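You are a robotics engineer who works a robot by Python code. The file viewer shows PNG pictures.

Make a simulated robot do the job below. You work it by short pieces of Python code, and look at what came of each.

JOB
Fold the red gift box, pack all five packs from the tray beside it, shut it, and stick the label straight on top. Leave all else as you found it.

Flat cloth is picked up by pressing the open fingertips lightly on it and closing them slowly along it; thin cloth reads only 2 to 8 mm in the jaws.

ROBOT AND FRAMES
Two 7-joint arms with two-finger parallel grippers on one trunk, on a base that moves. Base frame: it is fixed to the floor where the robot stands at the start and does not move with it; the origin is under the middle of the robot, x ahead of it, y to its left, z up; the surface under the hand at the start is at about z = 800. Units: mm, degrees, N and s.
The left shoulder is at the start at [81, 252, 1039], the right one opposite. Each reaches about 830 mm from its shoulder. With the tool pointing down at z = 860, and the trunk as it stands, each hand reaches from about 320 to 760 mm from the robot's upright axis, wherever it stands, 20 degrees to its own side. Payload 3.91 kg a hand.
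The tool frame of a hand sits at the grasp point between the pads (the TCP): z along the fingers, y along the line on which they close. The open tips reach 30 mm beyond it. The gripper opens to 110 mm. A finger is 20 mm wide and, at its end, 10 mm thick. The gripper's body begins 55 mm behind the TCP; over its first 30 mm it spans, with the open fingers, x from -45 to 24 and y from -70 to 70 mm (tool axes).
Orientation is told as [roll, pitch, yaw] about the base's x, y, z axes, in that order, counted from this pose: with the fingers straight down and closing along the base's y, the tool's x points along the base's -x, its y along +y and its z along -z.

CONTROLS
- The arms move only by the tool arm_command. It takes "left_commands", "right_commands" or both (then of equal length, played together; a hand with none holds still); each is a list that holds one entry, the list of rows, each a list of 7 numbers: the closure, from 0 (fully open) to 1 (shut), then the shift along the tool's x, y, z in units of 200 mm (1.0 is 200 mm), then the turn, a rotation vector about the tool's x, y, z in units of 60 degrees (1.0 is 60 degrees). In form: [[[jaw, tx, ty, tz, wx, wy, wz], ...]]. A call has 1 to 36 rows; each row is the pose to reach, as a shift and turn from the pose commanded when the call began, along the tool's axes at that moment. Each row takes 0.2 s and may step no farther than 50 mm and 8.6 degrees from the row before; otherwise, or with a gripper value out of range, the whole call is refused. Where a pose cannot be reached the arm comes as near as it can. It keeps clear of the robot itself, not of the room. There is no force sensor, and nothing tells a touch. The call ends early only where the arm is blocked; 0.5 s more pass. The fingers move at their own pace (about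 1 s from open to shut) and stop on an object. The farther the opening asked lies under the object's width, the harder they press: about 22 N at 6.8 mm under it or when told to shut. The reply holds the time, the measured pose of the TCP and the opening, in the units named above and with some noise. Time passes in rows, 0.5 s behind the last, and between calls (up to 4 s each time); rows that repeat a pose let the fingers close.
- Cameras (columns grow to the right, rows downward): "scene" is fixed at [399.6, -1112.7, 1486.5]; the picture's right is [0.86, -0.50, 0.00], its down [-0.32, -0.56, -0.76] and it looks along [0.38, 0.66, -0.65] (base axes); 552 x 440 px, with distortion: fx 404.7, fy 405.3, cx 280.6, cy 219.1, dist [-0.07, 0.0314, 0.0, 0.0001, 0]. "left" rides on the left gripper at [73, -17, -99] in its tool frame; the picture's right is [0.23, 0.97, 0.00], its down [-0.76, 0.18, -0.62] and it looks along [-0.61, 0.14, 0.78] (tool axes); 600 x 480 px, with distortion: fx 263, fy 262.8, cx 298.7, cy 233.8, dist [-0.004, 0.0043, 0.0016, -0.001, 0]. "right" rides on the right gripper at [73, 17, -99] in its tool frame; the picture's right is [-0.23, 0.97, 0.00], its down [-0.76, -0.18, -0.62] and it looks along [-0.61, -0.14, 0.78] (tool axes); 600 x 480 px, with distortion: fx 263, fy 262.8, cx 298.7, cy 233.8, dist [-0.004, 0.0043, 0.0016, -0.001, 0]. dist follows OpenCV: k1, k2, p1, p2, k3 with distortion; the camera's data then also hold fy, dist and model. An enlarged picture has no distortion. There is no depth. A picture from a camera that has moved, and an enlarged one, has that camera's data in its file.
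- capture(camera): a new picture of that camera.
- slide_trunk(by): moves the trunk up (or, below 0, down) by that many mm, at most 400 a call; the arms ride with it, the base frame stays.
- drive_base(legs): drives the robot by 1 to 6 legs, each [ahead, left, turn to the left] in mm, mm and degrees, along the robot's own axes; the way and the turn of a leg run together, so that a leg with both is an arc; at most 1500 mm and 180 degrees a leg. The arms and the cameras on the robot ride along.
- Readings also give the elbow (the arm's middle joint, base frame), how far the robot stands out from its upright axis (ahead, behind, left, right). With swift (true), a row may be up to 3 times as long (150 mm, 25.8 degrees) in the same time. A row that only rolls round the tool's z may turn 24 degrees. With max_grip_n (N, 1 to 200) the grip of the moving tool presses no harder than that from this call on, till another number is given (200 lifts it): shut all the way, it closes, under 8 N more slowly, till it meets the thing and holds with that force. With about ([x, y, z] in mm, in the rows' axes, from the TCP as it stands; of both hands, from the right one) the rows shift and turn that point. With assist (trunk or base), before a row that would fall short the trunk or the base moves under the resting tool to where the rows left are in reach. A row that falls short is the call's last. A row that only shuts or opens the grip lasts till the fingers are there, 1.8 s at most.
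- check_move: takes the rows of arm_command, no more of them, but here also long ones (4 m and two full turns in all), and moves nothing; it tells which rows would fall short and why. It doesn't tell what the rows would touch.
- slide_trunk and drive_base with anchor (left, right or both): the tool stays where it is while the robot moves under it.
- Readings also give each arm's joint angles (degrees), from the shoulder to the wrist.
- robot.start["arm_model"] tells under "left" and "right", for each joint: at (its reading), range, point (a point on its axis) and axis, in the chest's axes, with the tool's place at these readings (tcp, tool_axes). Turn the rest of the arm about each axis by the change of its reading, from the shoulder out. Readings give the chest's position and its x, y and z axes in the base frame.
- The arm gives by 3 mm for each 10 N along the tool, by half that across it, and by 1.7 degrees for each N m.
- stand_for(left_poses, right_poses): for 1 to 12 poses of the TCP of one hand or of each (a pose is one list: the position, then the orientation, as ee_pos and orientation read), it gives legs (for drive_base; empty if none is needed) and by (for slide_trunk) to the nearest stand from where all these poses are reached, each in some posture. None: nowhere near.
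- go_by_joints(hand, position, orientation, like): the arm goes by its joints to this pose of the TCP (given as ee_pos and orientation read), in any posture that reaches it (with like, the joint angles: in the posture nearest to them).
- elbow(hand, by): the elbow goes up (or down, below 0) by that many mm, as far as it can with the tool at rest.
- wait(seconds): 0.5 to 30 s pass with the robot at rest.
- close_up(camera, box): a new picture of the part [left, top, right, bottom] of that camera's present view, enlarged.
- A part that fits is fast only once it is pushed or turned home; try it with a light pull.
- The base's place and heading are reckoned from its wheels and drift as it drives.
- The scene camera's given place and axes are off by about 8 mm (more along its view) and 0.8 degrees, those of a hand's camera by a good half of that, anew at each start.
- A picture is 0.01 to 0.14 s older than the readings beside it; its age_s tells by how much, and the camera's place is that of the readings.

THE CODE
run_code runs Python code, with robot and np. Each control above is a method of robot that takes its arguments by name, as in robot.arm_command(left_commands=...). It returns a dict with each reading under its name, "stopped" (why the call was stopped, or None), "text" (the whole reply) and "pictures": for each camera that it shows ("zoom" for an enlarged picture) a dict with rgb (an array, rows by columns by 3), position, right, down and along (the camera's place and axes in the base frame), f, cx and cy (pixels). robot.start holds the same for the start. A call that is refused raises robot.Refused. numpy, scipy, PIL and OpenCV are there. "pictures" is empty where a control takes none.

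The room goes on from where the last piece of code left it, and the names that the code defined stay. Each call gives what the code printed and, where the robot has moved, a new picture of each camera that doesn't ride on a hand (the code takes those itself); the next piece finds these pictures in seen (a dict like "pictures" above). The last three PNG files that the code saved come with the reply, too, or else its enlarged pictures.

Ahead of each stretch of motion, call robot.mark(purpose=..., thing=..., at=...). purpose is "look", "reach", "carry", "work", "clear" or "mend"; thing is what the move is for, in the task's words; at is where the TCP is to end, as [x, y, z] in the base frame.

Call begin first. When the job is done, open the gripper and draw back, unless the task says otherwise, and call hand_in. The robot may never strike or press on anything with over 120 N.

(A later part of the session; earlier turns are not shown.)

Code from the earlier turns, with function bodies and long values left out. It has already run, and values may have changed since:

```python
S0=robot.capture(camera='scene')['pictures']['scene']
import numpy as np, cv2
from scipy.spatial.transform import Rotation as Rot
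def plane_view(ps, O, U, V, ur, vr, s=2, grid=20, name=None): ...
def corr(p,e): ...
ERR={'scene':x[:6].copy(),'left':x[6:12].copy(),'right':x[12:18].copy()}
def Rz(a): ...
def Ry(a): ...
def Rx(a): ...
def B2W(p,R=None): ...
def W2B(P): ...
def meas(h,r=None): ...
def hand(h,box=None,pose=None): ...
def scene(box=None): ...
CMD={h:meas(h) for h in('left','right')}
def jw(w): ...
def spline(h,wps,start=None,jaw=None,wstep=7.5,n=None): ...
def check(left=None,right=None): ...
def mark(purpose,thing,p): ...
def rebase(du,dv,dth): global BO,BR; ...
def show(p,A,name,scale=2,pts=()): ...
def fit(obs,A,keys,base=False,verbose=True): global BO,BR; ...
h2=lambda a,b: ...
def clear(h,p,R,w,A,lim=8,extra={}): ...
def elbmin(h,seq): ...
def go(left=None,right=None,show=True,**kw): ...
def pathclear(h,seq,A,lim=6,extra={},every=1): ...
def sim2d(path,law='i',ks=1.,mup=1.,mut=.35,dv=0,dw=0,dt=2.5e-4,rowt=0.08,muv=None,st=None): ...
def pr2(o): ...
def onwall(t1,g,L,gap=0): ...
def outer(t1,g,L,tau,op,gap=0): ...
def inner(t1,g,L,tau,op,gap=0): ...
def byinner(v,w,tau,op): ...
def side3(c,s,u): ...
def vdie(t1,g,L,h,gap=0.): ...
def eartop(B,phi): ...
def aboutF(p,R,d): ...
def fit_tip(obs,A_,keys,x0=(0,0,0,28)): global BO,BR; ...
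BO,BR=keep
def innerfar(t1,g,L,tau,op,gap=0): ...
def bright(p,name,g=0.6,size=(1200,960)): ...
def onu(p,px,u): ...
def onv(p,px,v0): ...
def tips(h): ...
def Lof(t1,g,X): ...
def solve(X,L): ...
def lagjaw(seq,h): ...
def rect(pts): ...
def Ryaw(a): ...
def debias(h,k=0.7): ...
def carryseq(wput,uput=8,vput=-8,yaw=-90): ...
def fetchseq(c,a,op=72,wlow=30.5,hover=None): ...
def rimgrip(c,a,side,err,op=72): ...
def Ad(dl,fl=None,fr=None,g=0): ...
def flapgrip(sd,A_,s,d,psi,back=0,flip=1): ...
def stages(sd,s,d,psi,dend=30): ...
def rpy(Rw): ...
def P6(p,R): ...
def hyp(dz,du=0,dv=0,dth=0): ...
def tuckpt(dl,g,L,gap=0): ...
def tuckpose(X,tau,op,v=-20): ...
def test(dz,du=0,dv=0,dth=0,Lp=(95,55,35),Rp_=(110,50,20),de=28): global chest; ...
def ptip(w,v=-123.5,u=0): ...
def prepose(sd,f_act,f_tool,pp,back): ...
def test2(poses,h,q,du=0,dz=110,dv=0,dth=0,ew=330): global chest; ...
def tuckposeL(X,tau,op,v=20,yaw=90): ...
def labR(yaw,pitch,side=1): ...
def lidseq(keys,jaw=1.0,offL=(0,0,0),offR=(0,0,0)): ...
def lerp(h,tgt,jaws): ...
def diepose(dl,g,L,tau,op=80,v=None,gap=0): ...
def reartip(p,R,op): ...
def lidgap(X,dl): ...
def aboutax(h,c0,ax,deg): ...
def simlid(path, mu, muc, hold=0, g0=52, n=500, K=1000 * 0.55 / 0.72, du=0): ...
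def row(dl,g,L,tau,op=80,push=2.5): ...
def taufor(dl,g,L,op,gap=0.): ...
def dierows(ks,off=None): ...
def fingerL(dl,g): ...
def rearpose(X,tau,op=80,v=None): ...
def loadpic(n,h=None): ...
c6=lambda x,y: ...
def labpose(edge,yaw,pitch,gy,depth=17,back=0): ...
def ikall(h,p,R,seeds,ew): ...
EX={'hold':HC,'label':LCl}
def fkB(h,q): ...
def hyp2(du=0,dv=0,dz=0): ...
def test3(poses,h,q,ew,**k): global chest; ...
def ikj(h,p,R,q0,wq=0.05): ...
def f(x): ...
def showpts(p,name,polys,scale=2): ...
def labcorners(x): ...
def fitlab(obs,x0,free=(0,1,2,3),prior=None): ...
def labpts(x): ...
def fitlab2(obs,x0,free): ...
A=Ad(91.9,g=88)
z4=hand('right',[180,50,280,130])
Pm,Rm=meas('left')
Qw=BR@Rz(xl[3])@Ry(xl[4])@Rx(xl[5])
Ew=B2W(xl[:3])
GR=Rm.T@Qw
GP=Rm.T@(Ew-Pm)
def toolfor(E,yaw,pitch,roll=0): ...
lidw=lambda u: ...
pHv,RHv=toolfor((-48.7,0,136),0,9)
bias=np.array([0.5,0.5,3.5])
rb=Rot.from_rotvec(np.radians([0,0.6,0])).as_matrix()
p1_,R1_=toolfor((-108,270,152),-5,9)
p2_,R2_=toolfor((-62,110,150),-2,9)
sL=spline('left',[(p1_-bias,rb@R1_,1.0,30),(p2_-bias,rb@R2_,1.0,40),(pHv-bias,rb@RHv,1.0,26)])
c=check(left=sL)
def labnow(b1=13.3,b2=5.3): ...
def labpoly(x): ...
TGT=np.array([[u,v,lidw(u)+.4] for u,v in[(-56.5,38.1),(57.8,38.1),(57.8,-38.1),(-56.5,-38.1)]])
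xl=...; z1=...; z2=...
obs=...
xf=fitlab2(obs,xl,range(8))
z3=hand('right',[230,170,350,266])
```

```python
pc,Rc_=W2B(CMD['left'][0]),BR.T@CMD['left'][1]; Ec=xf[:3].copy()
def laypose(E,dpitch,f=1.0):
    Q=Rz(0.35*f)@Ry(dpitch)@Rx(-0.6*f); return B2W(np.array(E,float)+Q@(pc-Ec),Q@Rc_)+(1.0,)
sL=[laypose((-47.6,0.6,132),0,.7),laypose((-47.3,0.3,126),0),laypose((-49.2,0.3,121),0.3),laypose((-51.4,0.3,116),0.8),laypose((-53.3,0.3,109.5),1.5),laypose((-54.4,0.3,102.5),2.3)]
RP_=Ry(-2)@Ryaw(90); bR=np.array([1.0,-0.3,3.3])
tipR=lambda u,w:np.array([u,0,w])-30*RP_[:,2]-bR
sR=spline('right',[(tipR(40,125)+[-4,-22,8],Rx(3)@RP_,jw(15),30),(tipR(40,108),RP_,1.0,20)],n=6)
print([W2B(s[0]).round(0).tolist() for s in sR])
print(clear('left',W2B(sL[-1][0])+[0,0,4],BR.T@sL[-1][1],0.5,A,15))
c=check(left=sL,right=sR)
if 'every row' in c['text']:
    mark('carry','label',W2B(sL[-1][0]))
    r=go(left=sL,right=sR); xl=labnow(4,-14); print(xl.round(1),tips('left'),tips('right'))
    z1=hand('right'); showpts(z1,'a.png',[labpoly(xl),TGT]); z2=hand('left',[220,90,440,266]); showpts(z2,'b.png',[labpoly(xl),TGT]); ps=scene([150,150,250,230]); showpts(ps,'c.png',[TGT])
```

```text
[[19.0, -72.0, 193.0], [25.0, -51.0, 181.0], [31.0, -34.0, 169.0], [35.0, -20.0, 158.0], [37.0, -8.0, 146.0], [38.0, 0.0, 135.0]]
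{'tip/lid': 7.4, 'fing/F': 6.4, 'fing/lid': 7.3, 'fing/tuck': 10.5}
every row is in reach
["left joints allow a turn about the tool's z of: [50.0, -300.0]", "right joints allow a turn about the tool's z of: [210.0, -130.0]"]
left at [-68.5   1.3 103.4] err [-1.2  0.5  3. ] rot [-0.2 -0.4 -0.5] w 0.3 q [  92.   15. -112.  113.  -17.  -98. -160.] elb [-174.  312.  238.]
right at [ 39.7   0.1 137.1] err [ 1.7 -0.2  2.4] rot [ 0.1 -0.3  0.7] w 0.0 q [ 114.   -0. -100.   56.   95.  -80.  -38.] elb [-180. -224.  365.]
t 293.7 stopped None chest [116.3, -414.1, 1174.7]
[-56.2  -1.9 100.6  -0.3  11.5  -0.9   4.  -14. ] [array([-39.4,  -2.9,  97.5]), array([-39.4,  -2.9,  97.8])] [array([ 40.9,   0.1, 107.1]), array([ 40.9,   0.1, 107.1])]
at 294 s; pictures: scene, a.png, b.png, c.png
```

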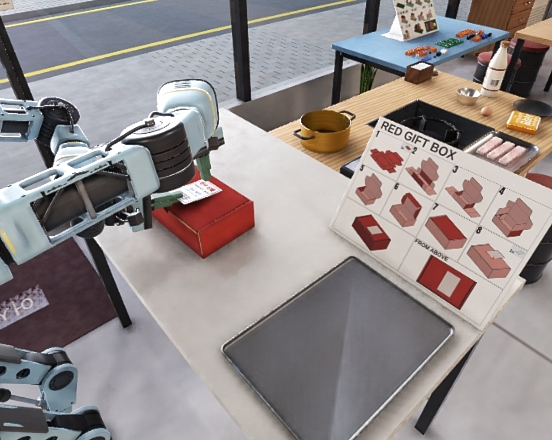

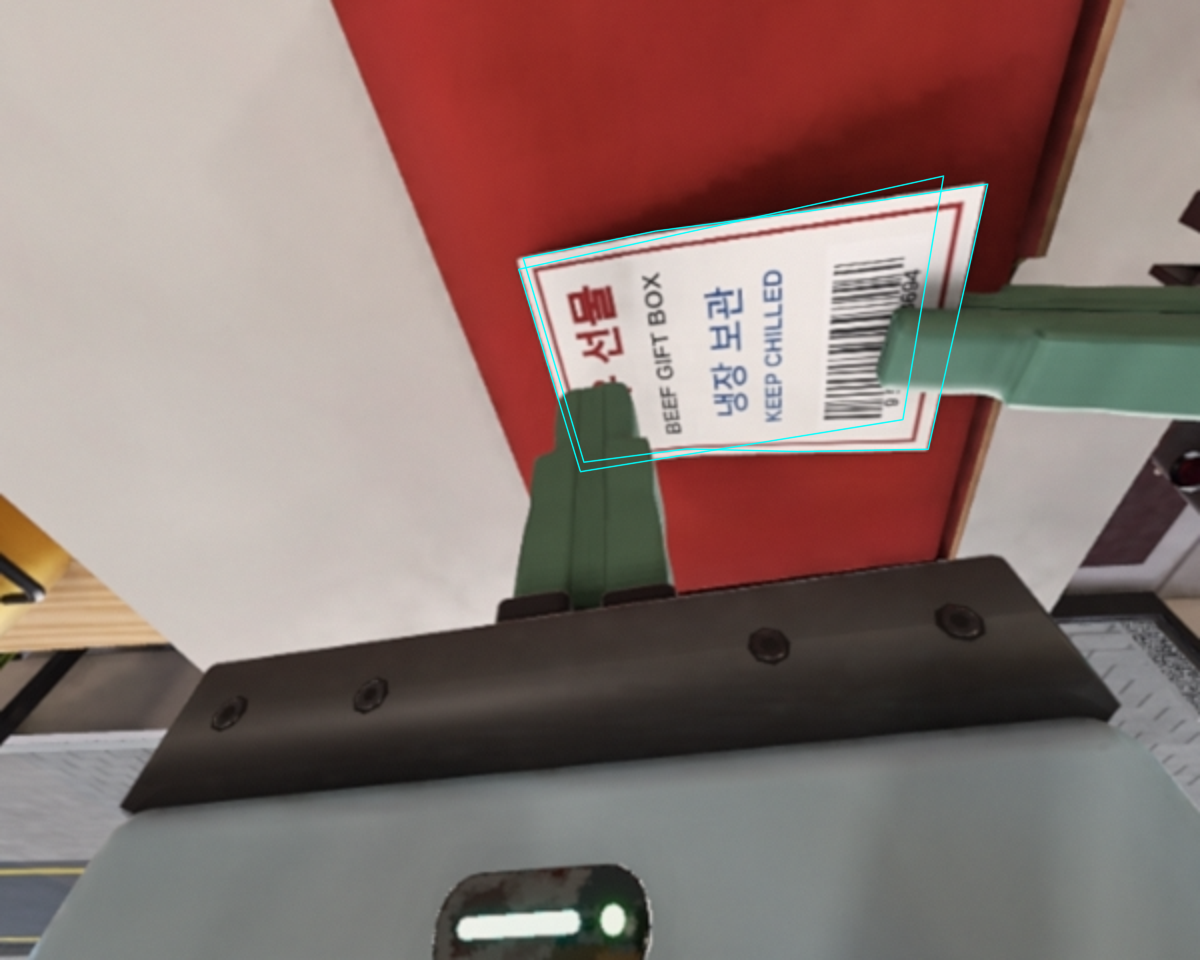

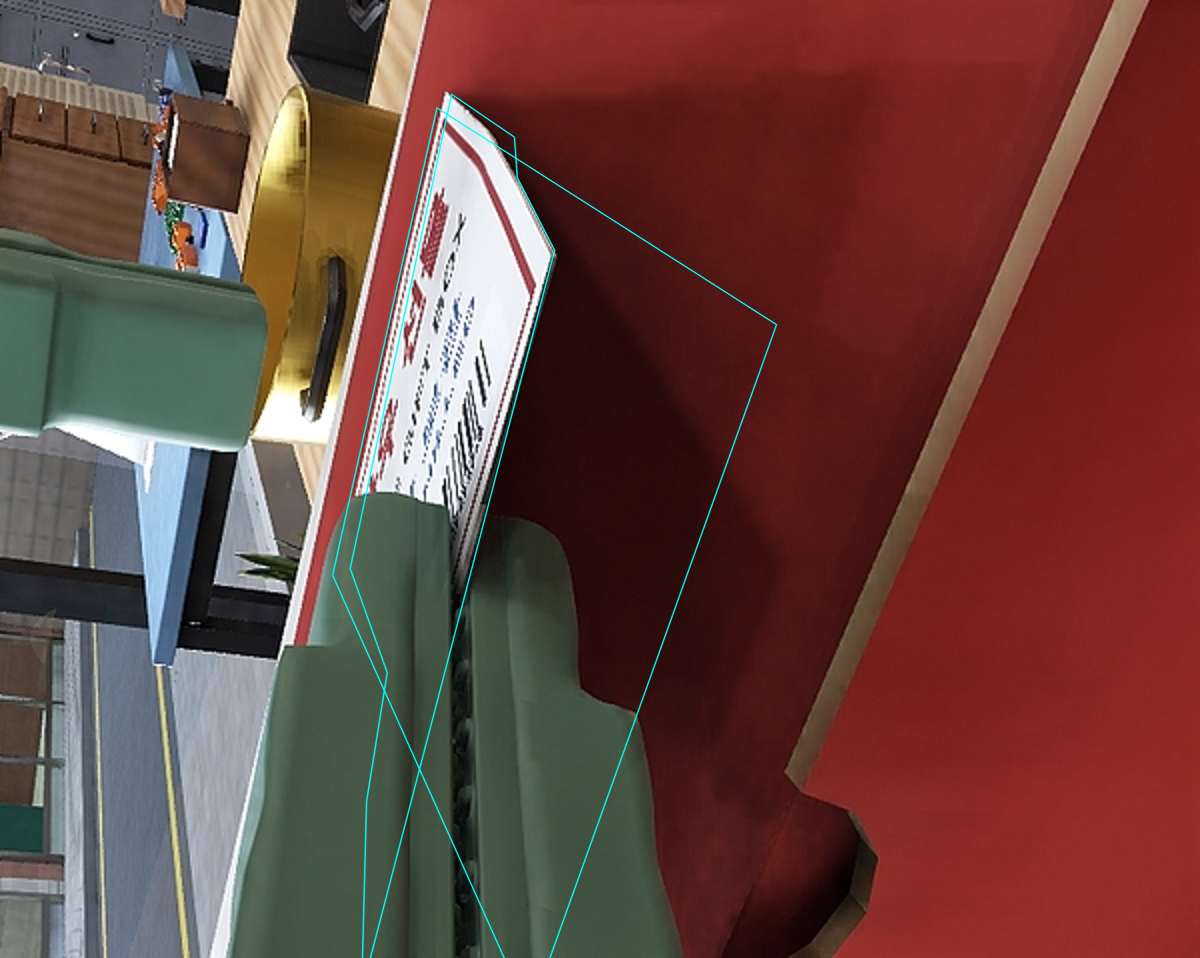

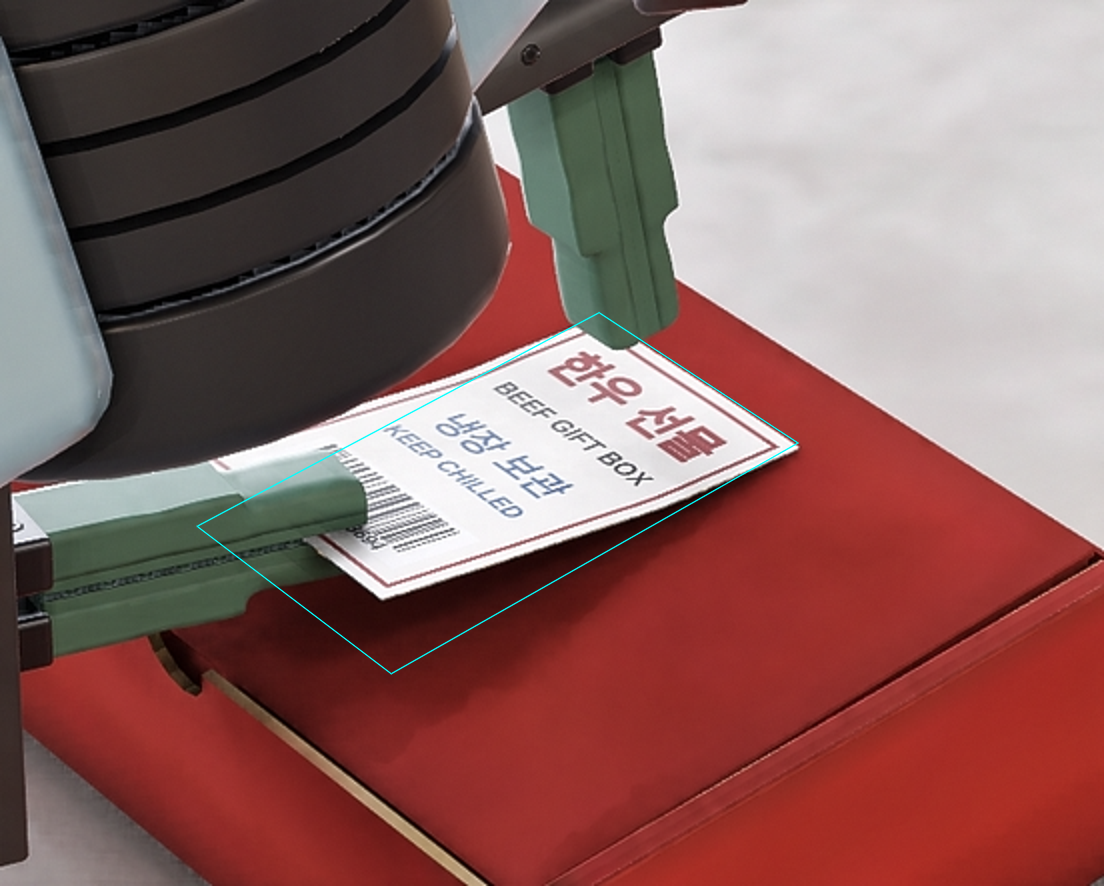

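```python
bR=np.array([1.6,-0.2,2.4]); rbR=Rot.from_rotvec(np.radians([-0.1,0.3,-0.6])).as_matrix()
def pressR(u,d,v=-1.5): return B2W(np.array([u,v,lidw(u)+0.5-d])-30*RP_[:,2]-bR,rbR@RP_)+(1.0,)
sR=[pressR(39,-9),pressR(39,0),pressR(39,5.0)]
c=check(right=sR)
mark('work','label, pressed on the lid',W2B(sR[-1][0]))
r=go(right=sR); print(tips('right'))
pc,Rc_=W2B(CMD['left'][0]),BR.T@CMD['left'][1]
sL=[CMD['left']+(jw(7),)]+spline('left',[(pc-26*Rc_[:,2]+[0,0,-1],Rc_,jw(7),11),(pc-58*Rc_[:,2]+[0,12,2],Rz(-5)@Rc_,jw(12),22),((-150,120,150),Rz(-24)@Ry(6)@Rc_,jw(50),40)],jaw=jw(7))
print(len(sL),pathclear('left',[(P+[0,0,3],R,j) for P,R,j in sL],A,10)); elbmin('left',sL)
c=check(left=sL)
if 'every row' in c['text']:
    mark('clear','label',W2B(sL[-1][0]))
    r=go(left=sL)
z1=hand('right'); showpts(z1,'a.png',[TGT]); z2=hand('left'); showpts(z2,'b.png',[TGT]); ps=scene([150,150,250,230]); showpts(ps,'c.png',[TGT])
```

```text
every row is in reach
["right joints allow a turn about the tool's z of: [210.0, -130.0]"]
left at [-68.4   1.2 103.5] err [-1.1  0.4  3.1] rot [-0.  -0.4 -0.5] w 0.3 q [  92.   15. -112.  113.  -17.  -98. -160.] elb [-174.  312.  238.]
right at [ 37.    0.9 112.7] err [0.6 2.2 6.9] rot [ 0.1 -0.7  0.2] w 0.0 q [ 112.   -0. -101.   55.   93.  -79.  -37.] elb [-180. -219.  351.]
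t 294.7 stopped None chest [115.8, -414.4, 1174.9]
[array([38.3,  0.9, 82.7]), array([38.3,  0.9, 82.7])]
9 {'tip/lid': (3.3, 0), 'fing/F': (2.6, 2), 'fing/lid': (3.4, 0), 'fing/tuck': (5.6, 1), 'tip/F': (8.0, 4)}
elbow min w 230.0 end [-234.  491.  329.] q min [  91.   15. -130.  112.  -27. -103. -162.] max [ 109.   49. -112.  144.  -17.  -72. -160.]
left hand would fall short: row 9 (row 9: joint 4 at its end (1 is at the shoulder); short by 23.0 mm and 3.0 degrees; the last pose is in reach with the trunk moved by 50.0 mm; with assist the robot looks for a place from which the rows are in reach)
at 295 s; pictures: scene, a.png, b.png, c.png
```

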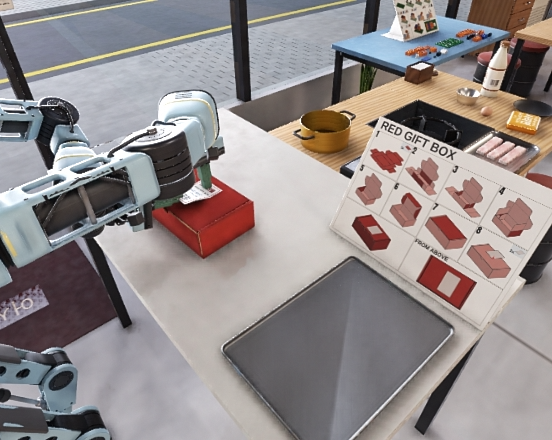

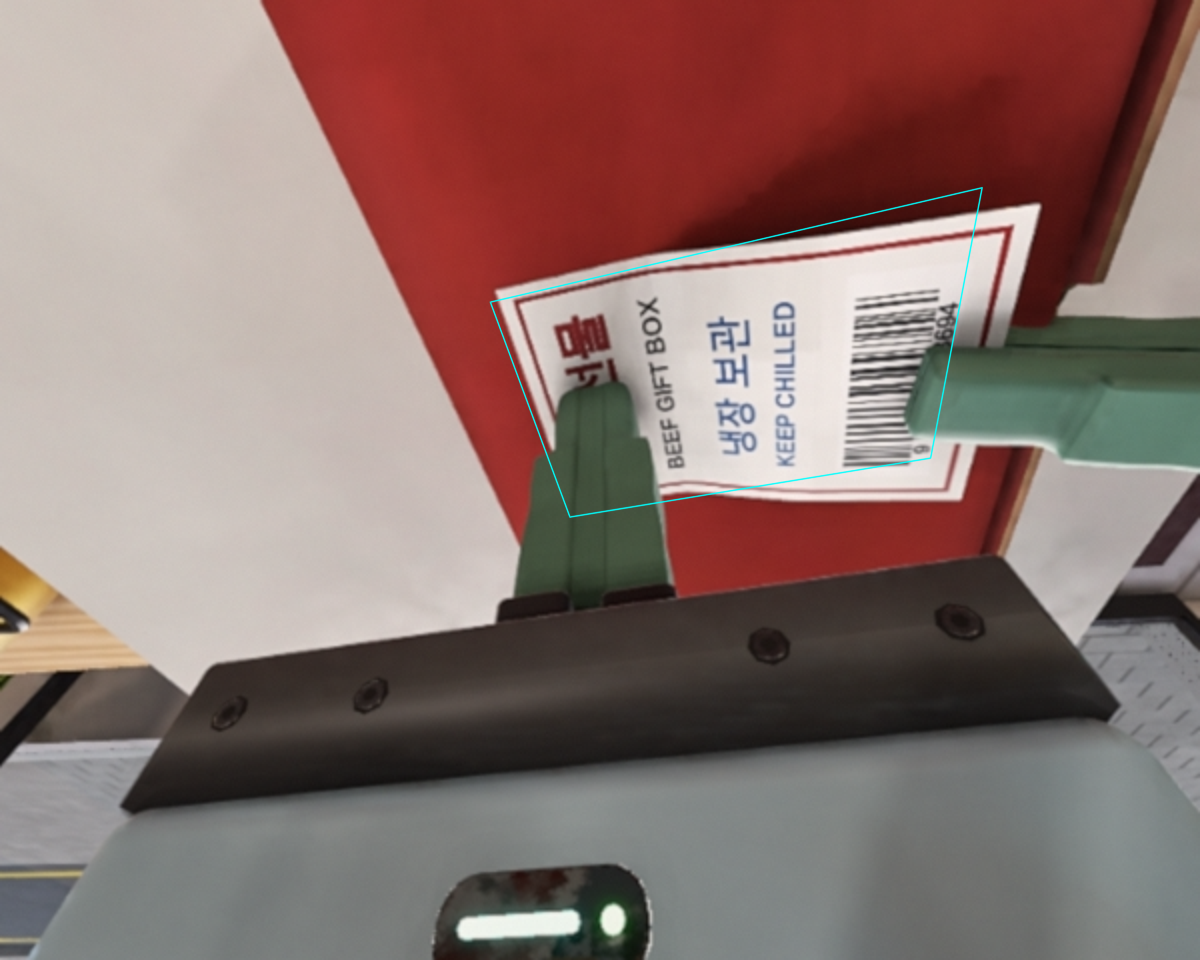

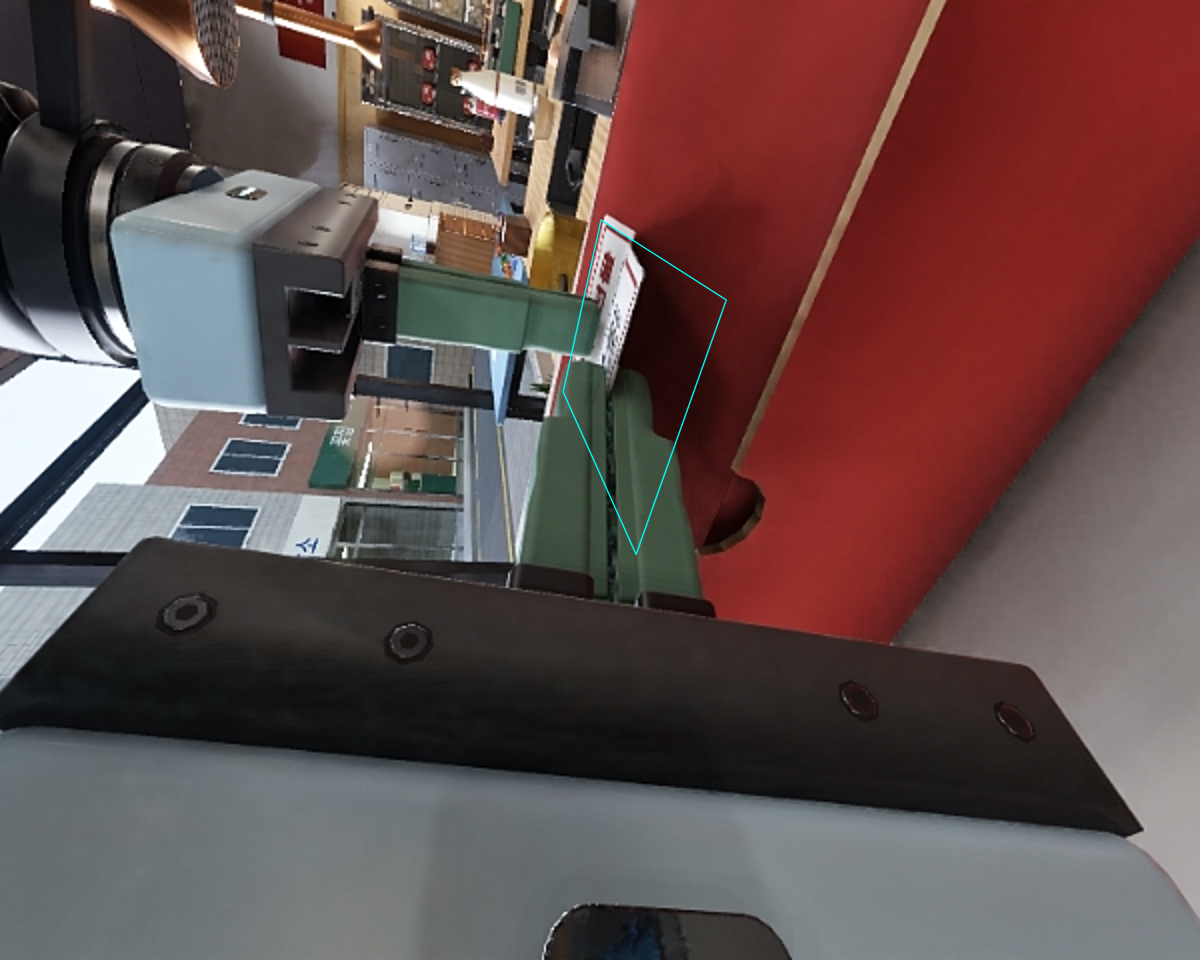

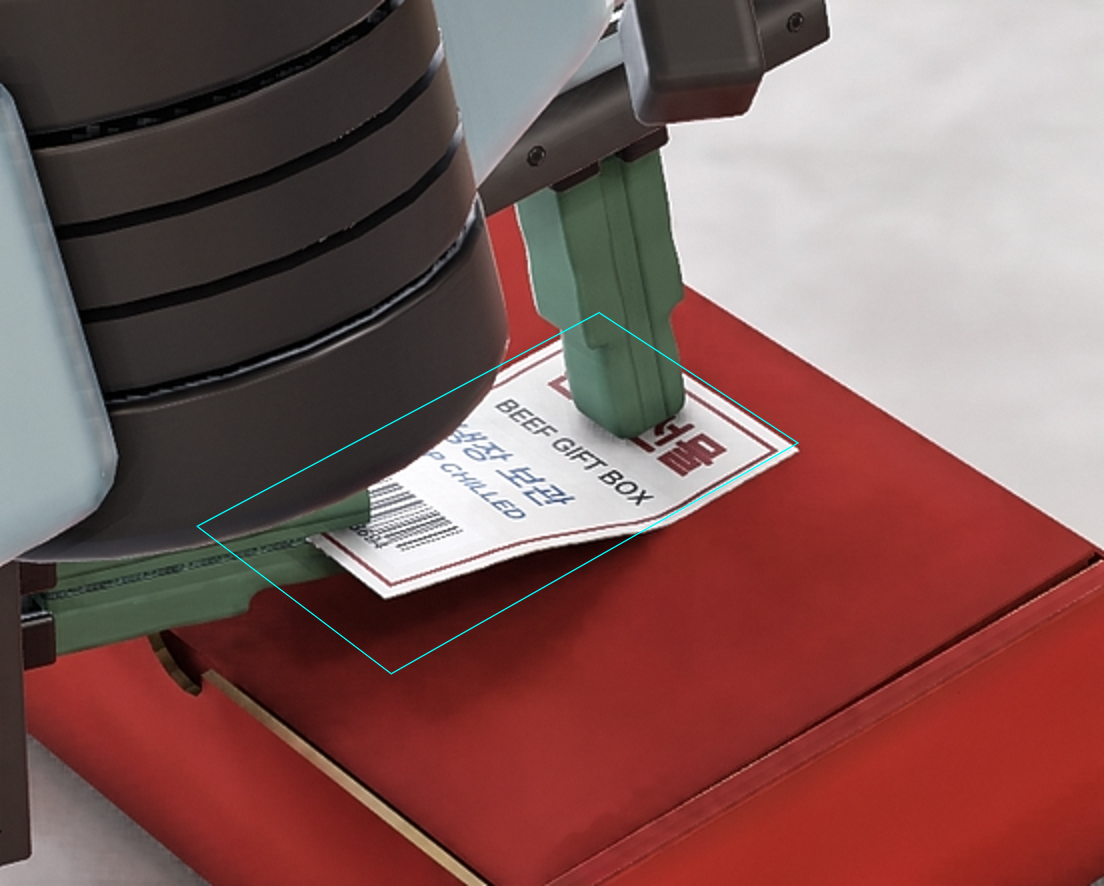

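```python
sL=[CMD['left']+(jw(7),)]+spline('left',[(pc-26*Rc_[:,2]+[0,0,-0.5],Rc_,jw(7),11),(pc-56*Rc_[:,2]+[0,10,5],Rz(-4)@Rc_,jw(10),22),((-118,75,160),Rz(-16)@Ry(9)@Rc_,jw(30),36),((-85,165,205),Rz(-32)@Ry(20)@Rc_,jw(70),40)],jaw=jw(7))
print(len(sL),pathclear('left',[(P+[0,0,3],R,j) for P,R,j in sL],A,10)); elbmin('left',sL)
c=check(left=sL)
if 'every row' in c['text']:
    mark('clear','label',W2B(sL[-1][0]))
    r=go(left=sL)
    z1=hand('right'); showpts(z1,'a.png',[TGT]); z2=hand('left'); showpts(z2,'b.png',[TGT]); ps=scene([150,150,250,230]); showpts(ps,'c.png',[TGT])
```

```text
10 {'tip/lid': (3.3, 0), 'fing/F': (2.8, 1), 'fing/lid': (3.4, 0), 'fing/tuck': (5.6, 1), 'tip/F': (8.8, 2)}
elbow min w 231.0 end [-295.  542.  425.] q min [  91.   15. -133.  112.  -20. -104. -172.] max [ 139.   62. -112.  143.   15.  -34. -160.]
every row is in reach
["left joints allow a turn about the tool's z of: [0.0, -360.0]"]
left at [-86.8 166.6 205.7] err [-1.8  1.6  0.7] rot [-0.2 -0.6 -0.5] w 70.2 q [ 144.   60. -140.  139.    9.  -33. -174.] elb [-294.  538.  442.]
right at [ 36.9   1.  112.7] err [0.6 2.3 6.9] rot [ 0.2 -0.8  0.4] w 0.0 q [ 112.   -1. -101.   55.   93.  -78.  -37.] elb [-180. -219.  351.]
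t 297.7 stopped None chest [115.8, -414.1, 1176.5]
at 298 s; pictures: scene, a.png, b.png, c.png
```

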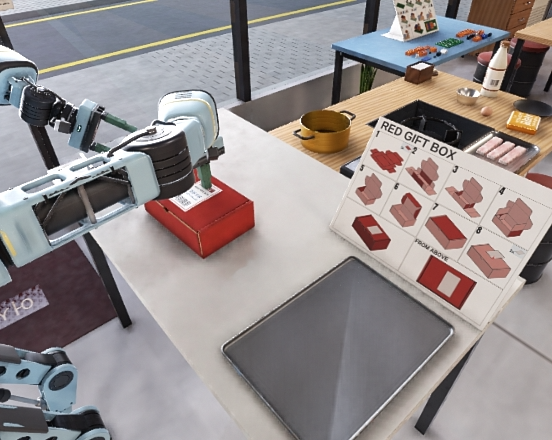

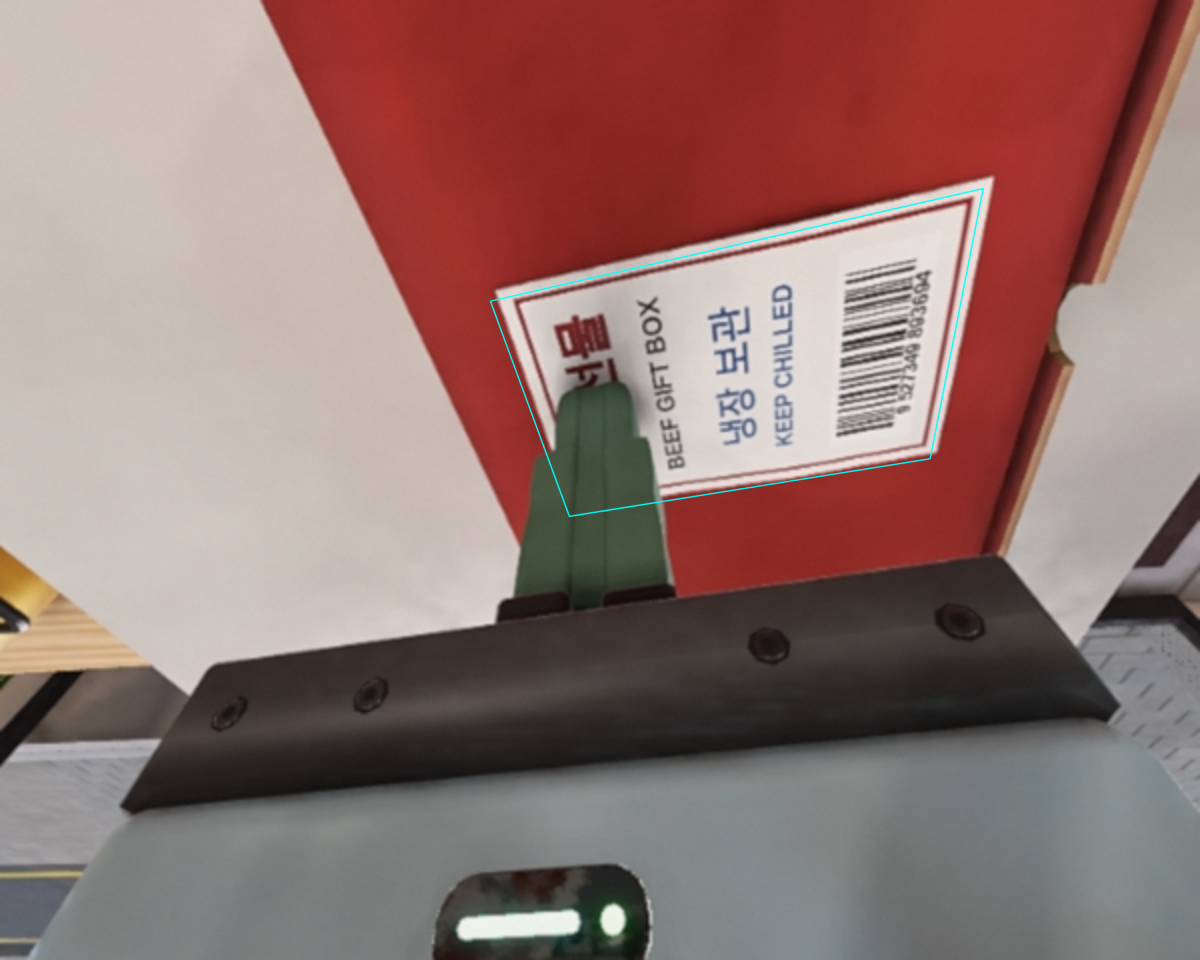

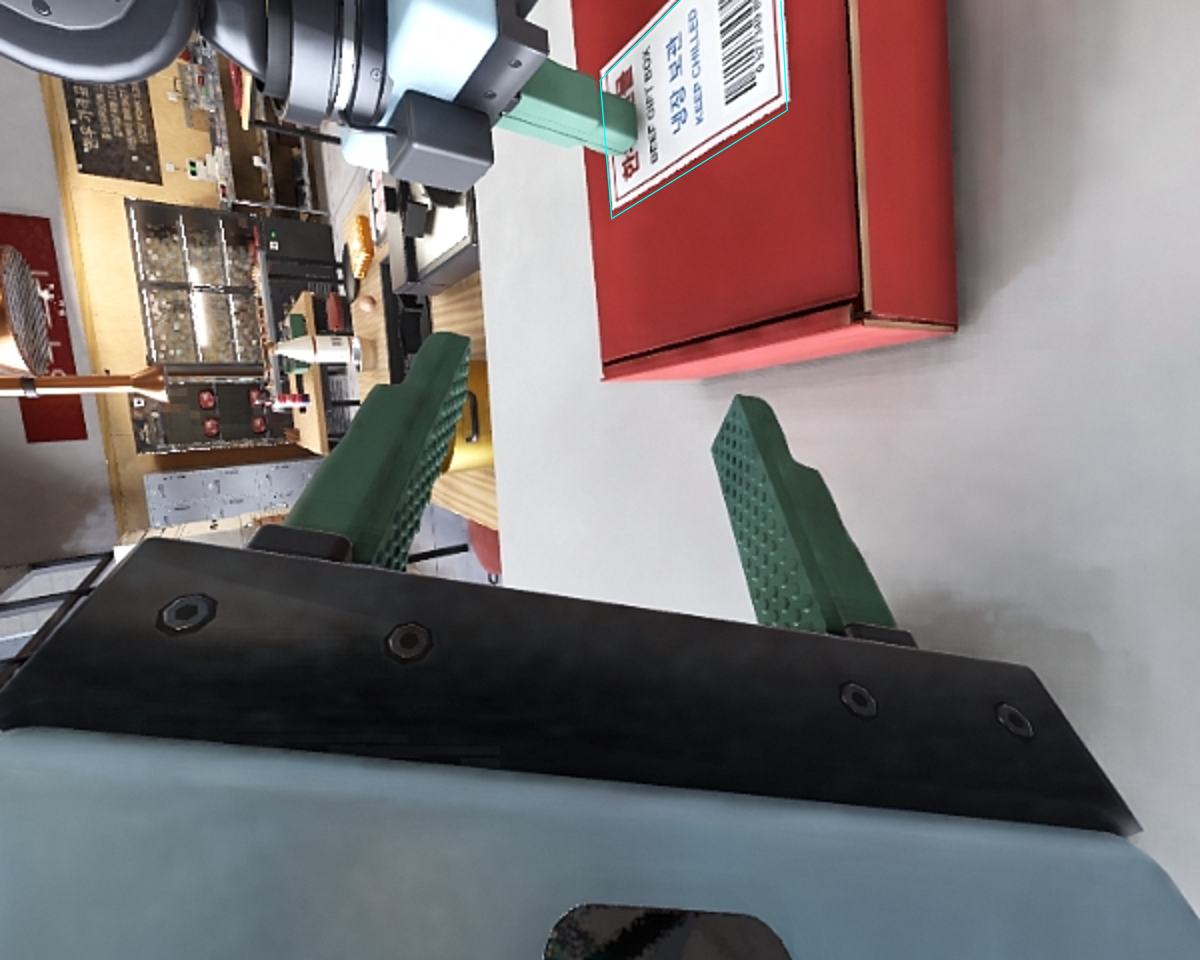

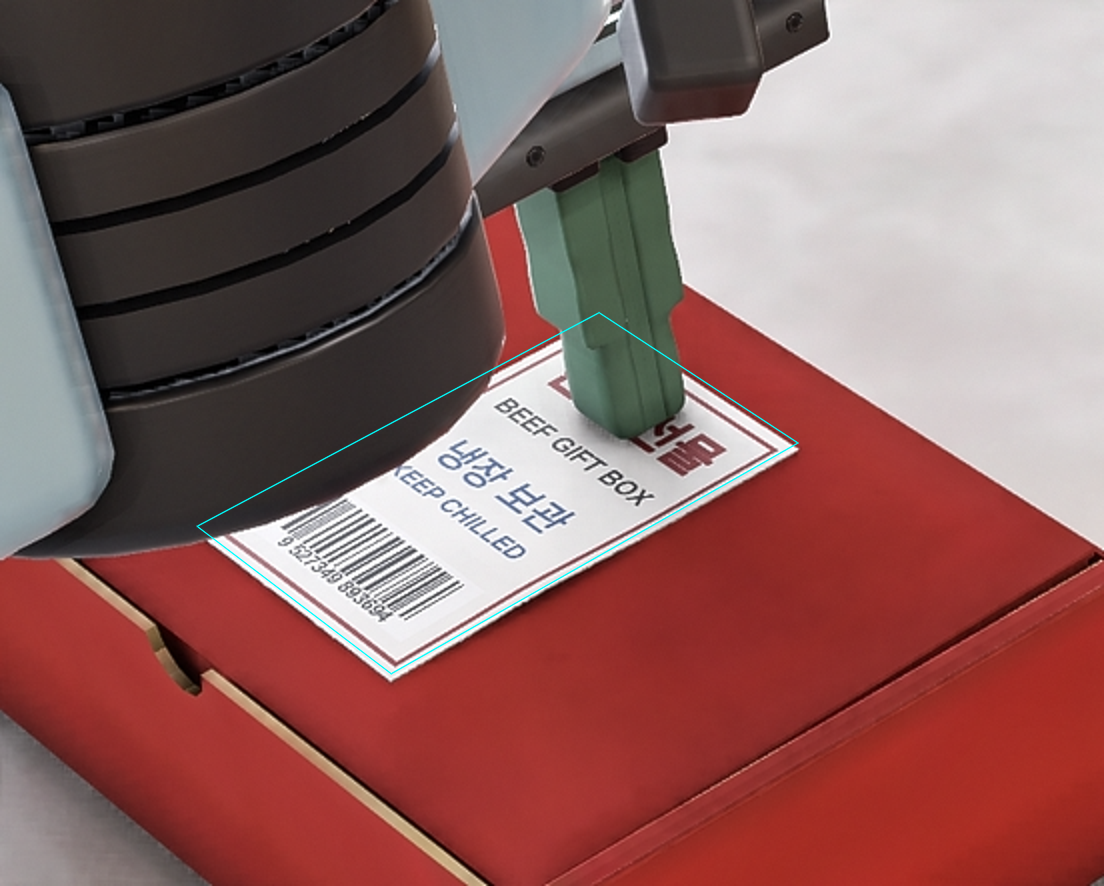

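```python
sR=[pressR(37,1.5,-2.5),pressR(19,1.0,-2.5),pressR(2,2,-2.5),pressR(0,6,-2.5),pressR(0,6,-2.5),pressR(-2,1.8,-2.5),pressR(-20,1.3,-2.5),pressR(-37,2.3,-2.5),pressR(-39,6.5,-2.5)]
c=check(right=sR)
if 'every row' in c['text']:
    mark('work','label, smoothed onto the lid',W2B(sR[-1][0]))
    r=go(right=sR); print(tips('right'))
    z1=hand('right'); showpts(z1,'a.png',[TGT]); z2=hand('left',[250,0,500,200]); showpts(z2,'b.png',[TGT]); ps=scene([140,150,270,270]); show(ps,Ad(91.6,g=88),'c.png')
```

```text
every row is in reach
["right joints allow a turn about the tool's z of: [190.0, -150.0]"]
left at [-87.  166.4 206. ] err [-2.   1.4  1. ] rot [-0.2 -0.6 -0.4] w 70.2 q [ 144.   60. -140.  139.    9.  -33. -174.] elb [-293.  537.  444.]
right at [-36.1  -1.4 113.5] err [ 5.5  0.9 11.4] rot [ 0.4 -1.6  0.3] w 0.0 q [ 114.    8. -102.   81.   89.  -77.  -20.] elb [-180. -271.  366.]
t 299.6 stopped None chest [115.2, -413.7, 1177.6]
[array([-34.4,  -1.3,  83.6]), array([-34.4,  -1.3,  83.6])]
at 300 s; pictures: scene, a.png, b.png, c.png
```

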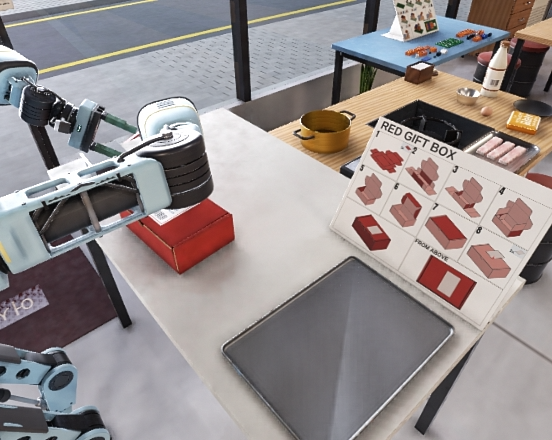

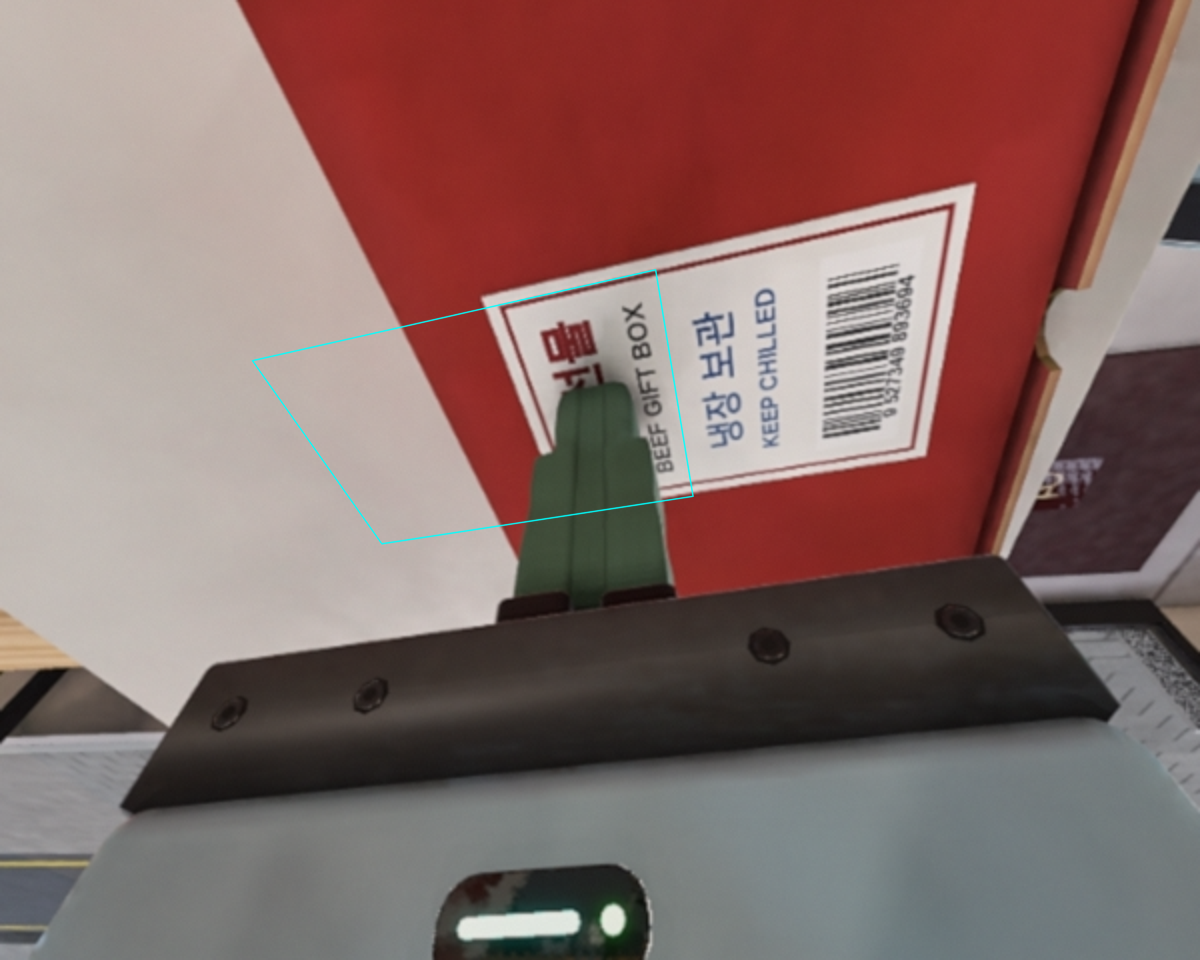

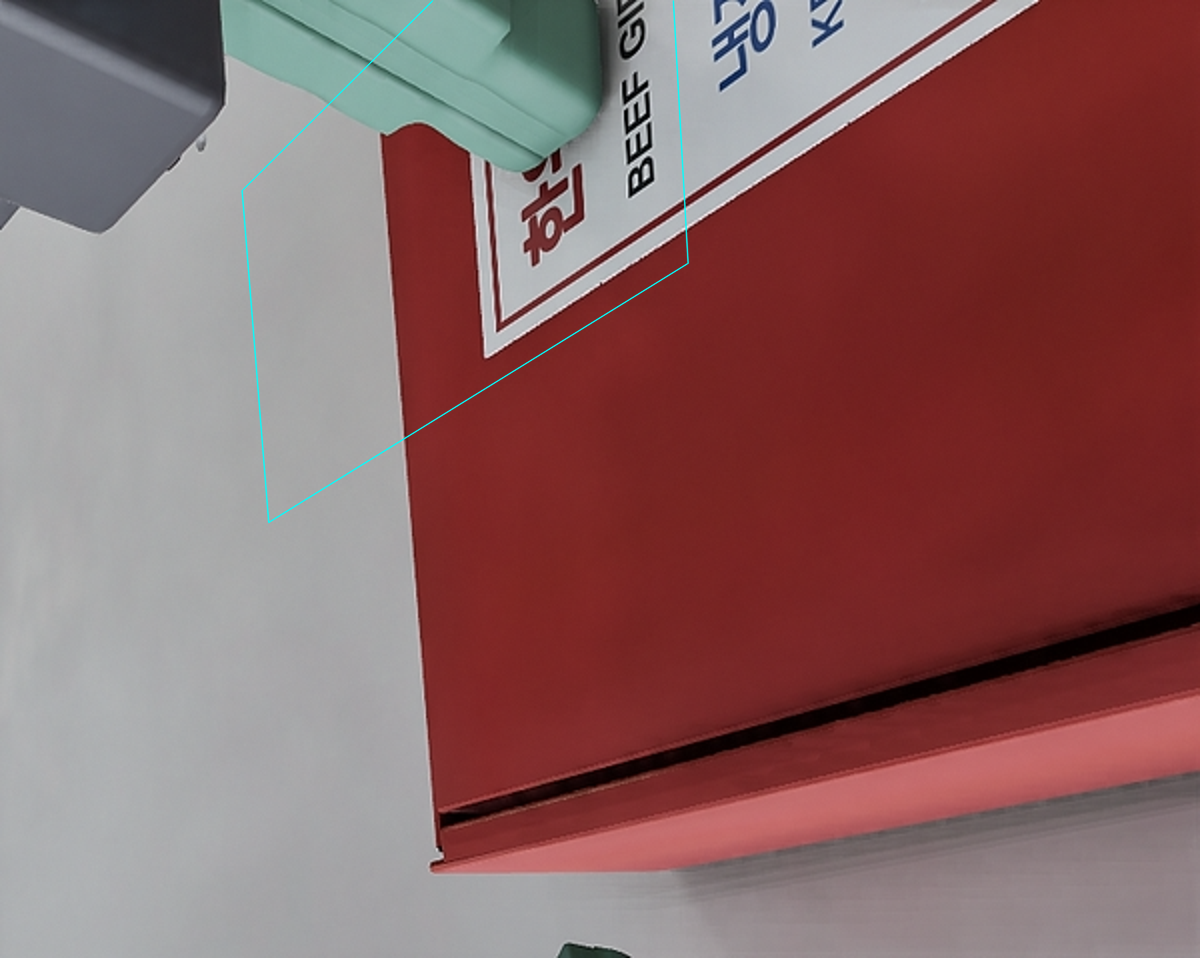

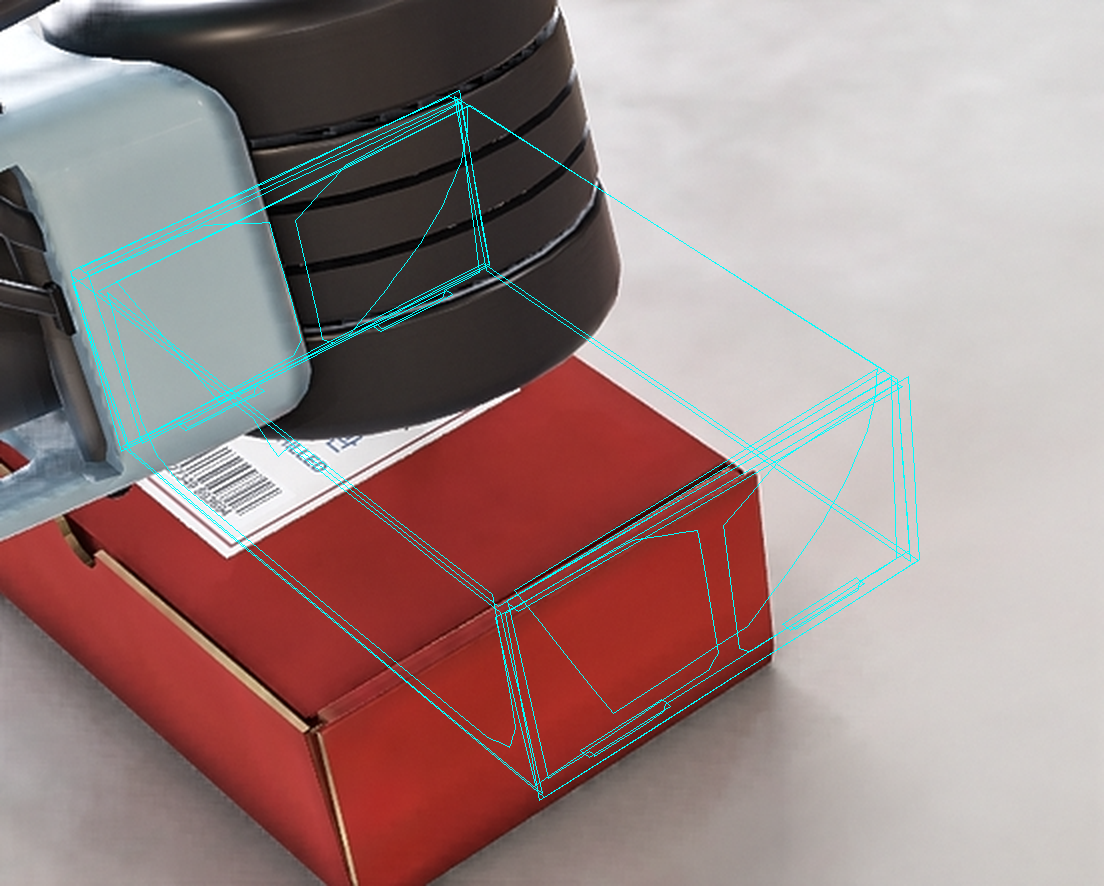

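```python
obs=[(ps,h2(755,472),'R',83,-210,0),(ps,h2(773,664),'R',83,-128.5,0),(ps,h2(325,733),'R',-83,-210,0),(z2,h2(432,868),'L',83,210,0),(z2,h2(441,812),'lid',163,117.6,0)]
A=Ad(91.6,g=88); x=fit(obs,A,[],base=True)
S0c=corr(S0,ERR['scene']) if np.allclose(S0['position'],[399.6,-1112.7,1486.5],atol=.2) else dict(S0)
S0c=dict(S0c); print(S0c['position'],scene()['position'])
S0c['position']=scene()['position']
plane_view(S0c,BO,BR[:,0],BR[:,1],(-280,440),(-380,380),s=1.5,grid=40,name='a.png');
```

```text
{} base [-71.02  -2.23   0.7 ] res mm [ 0.4  1.1  0.8 -1.2 -0.7  1.   1.1  0.7 -1.1  0. ]
[  397.28 -1115.2   1489.62] [  399.54 -1116.75  1489.62]
at 300 s; pictures: a.png
```

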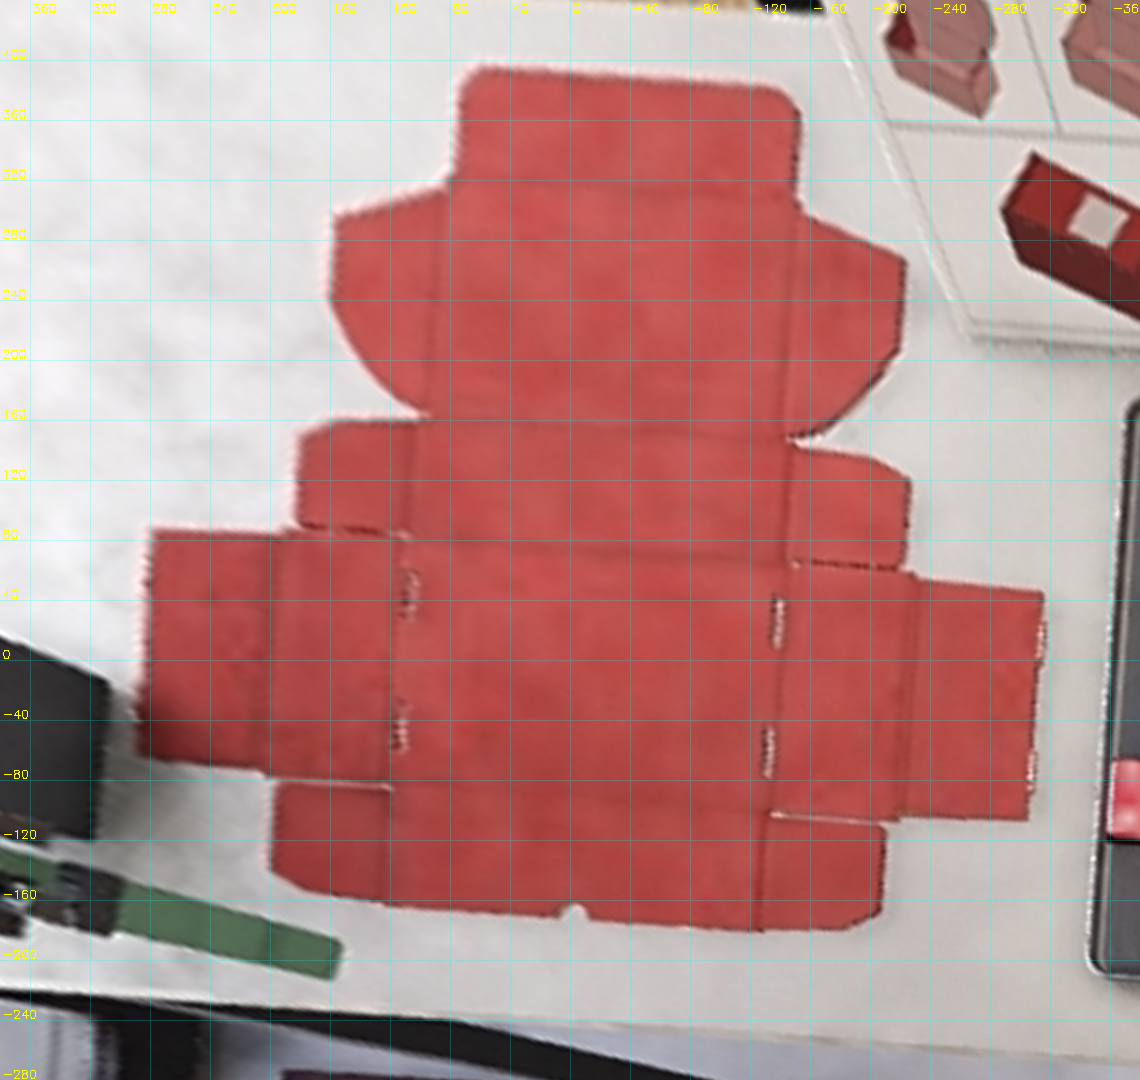

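```python
home=B2W((-10,-10,0))
rebase(-71.0,-2.2,0.7); print(W2B(home).round(1),tips('right'))
bR=np.array([1.2,0,2.6])
sR=[pressR(37.5,-9,-1.5),pressR(19,-11,-2),pressR(0,-7,-2.3),pressR(-1,2,-2.3),pressR(-1,6,-2.3),pressR(-1,6,-2.3),pressR(-1,-9,-2.3),pressR(-20,-11,-2.3),pressR(-38,-7,-2.3),pressR(-39,2,-2.3),pressR(-39,6.5,-2.3)]
c=check(right=sR)
if 'every row' in c['text']:
    mark('work','label, pressed on the lid',W2B(sR[-1][0]))
    r=go(right=sR); print(tips('right'))
    z1=hand('right'); showpts(z1,'a.png',[TGT]); z2=hand('left',[250,0,500,200]); showpts(z2,'b.png',[TGT]); ps=scene([120,160,250,280]); show(ps,A,'c.png')
```

```text
[60.9 -8.5  0. ] [array([36.6,  0.5, 83.6]), array([36.6,  0.5, 83.6])]
every row is in reach
["right joints allow a turn about the tool's z of: [180.0, -160.0]"]
left at [-14.8 167.7 206.9] err [-2.8  0.3  1.9] rot [-0.2 -0.6 -0.4] w 70.2 q [ 144.   60. -140.  139.    9.  -33. -174.] elb [-215.  542.  444.]
right at [-39.6  -2.5 110.9] err [ 1.6 -0.2  9. ] rot [-0.1 -0.9  0.4] w 0.0 q [ 116.   13. -104.   99.   87.  -76.   -7.] elb [-117. -292.  373.]
t 302.2 stopped None chest [114.1, -413.6, 1176.3]
[array([-38.2,  -2.6,  80.9]), array([-38.2,  -2.6,  80.9])]
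at 302 s; pictures: scene, a.png, b.png, c.png
```

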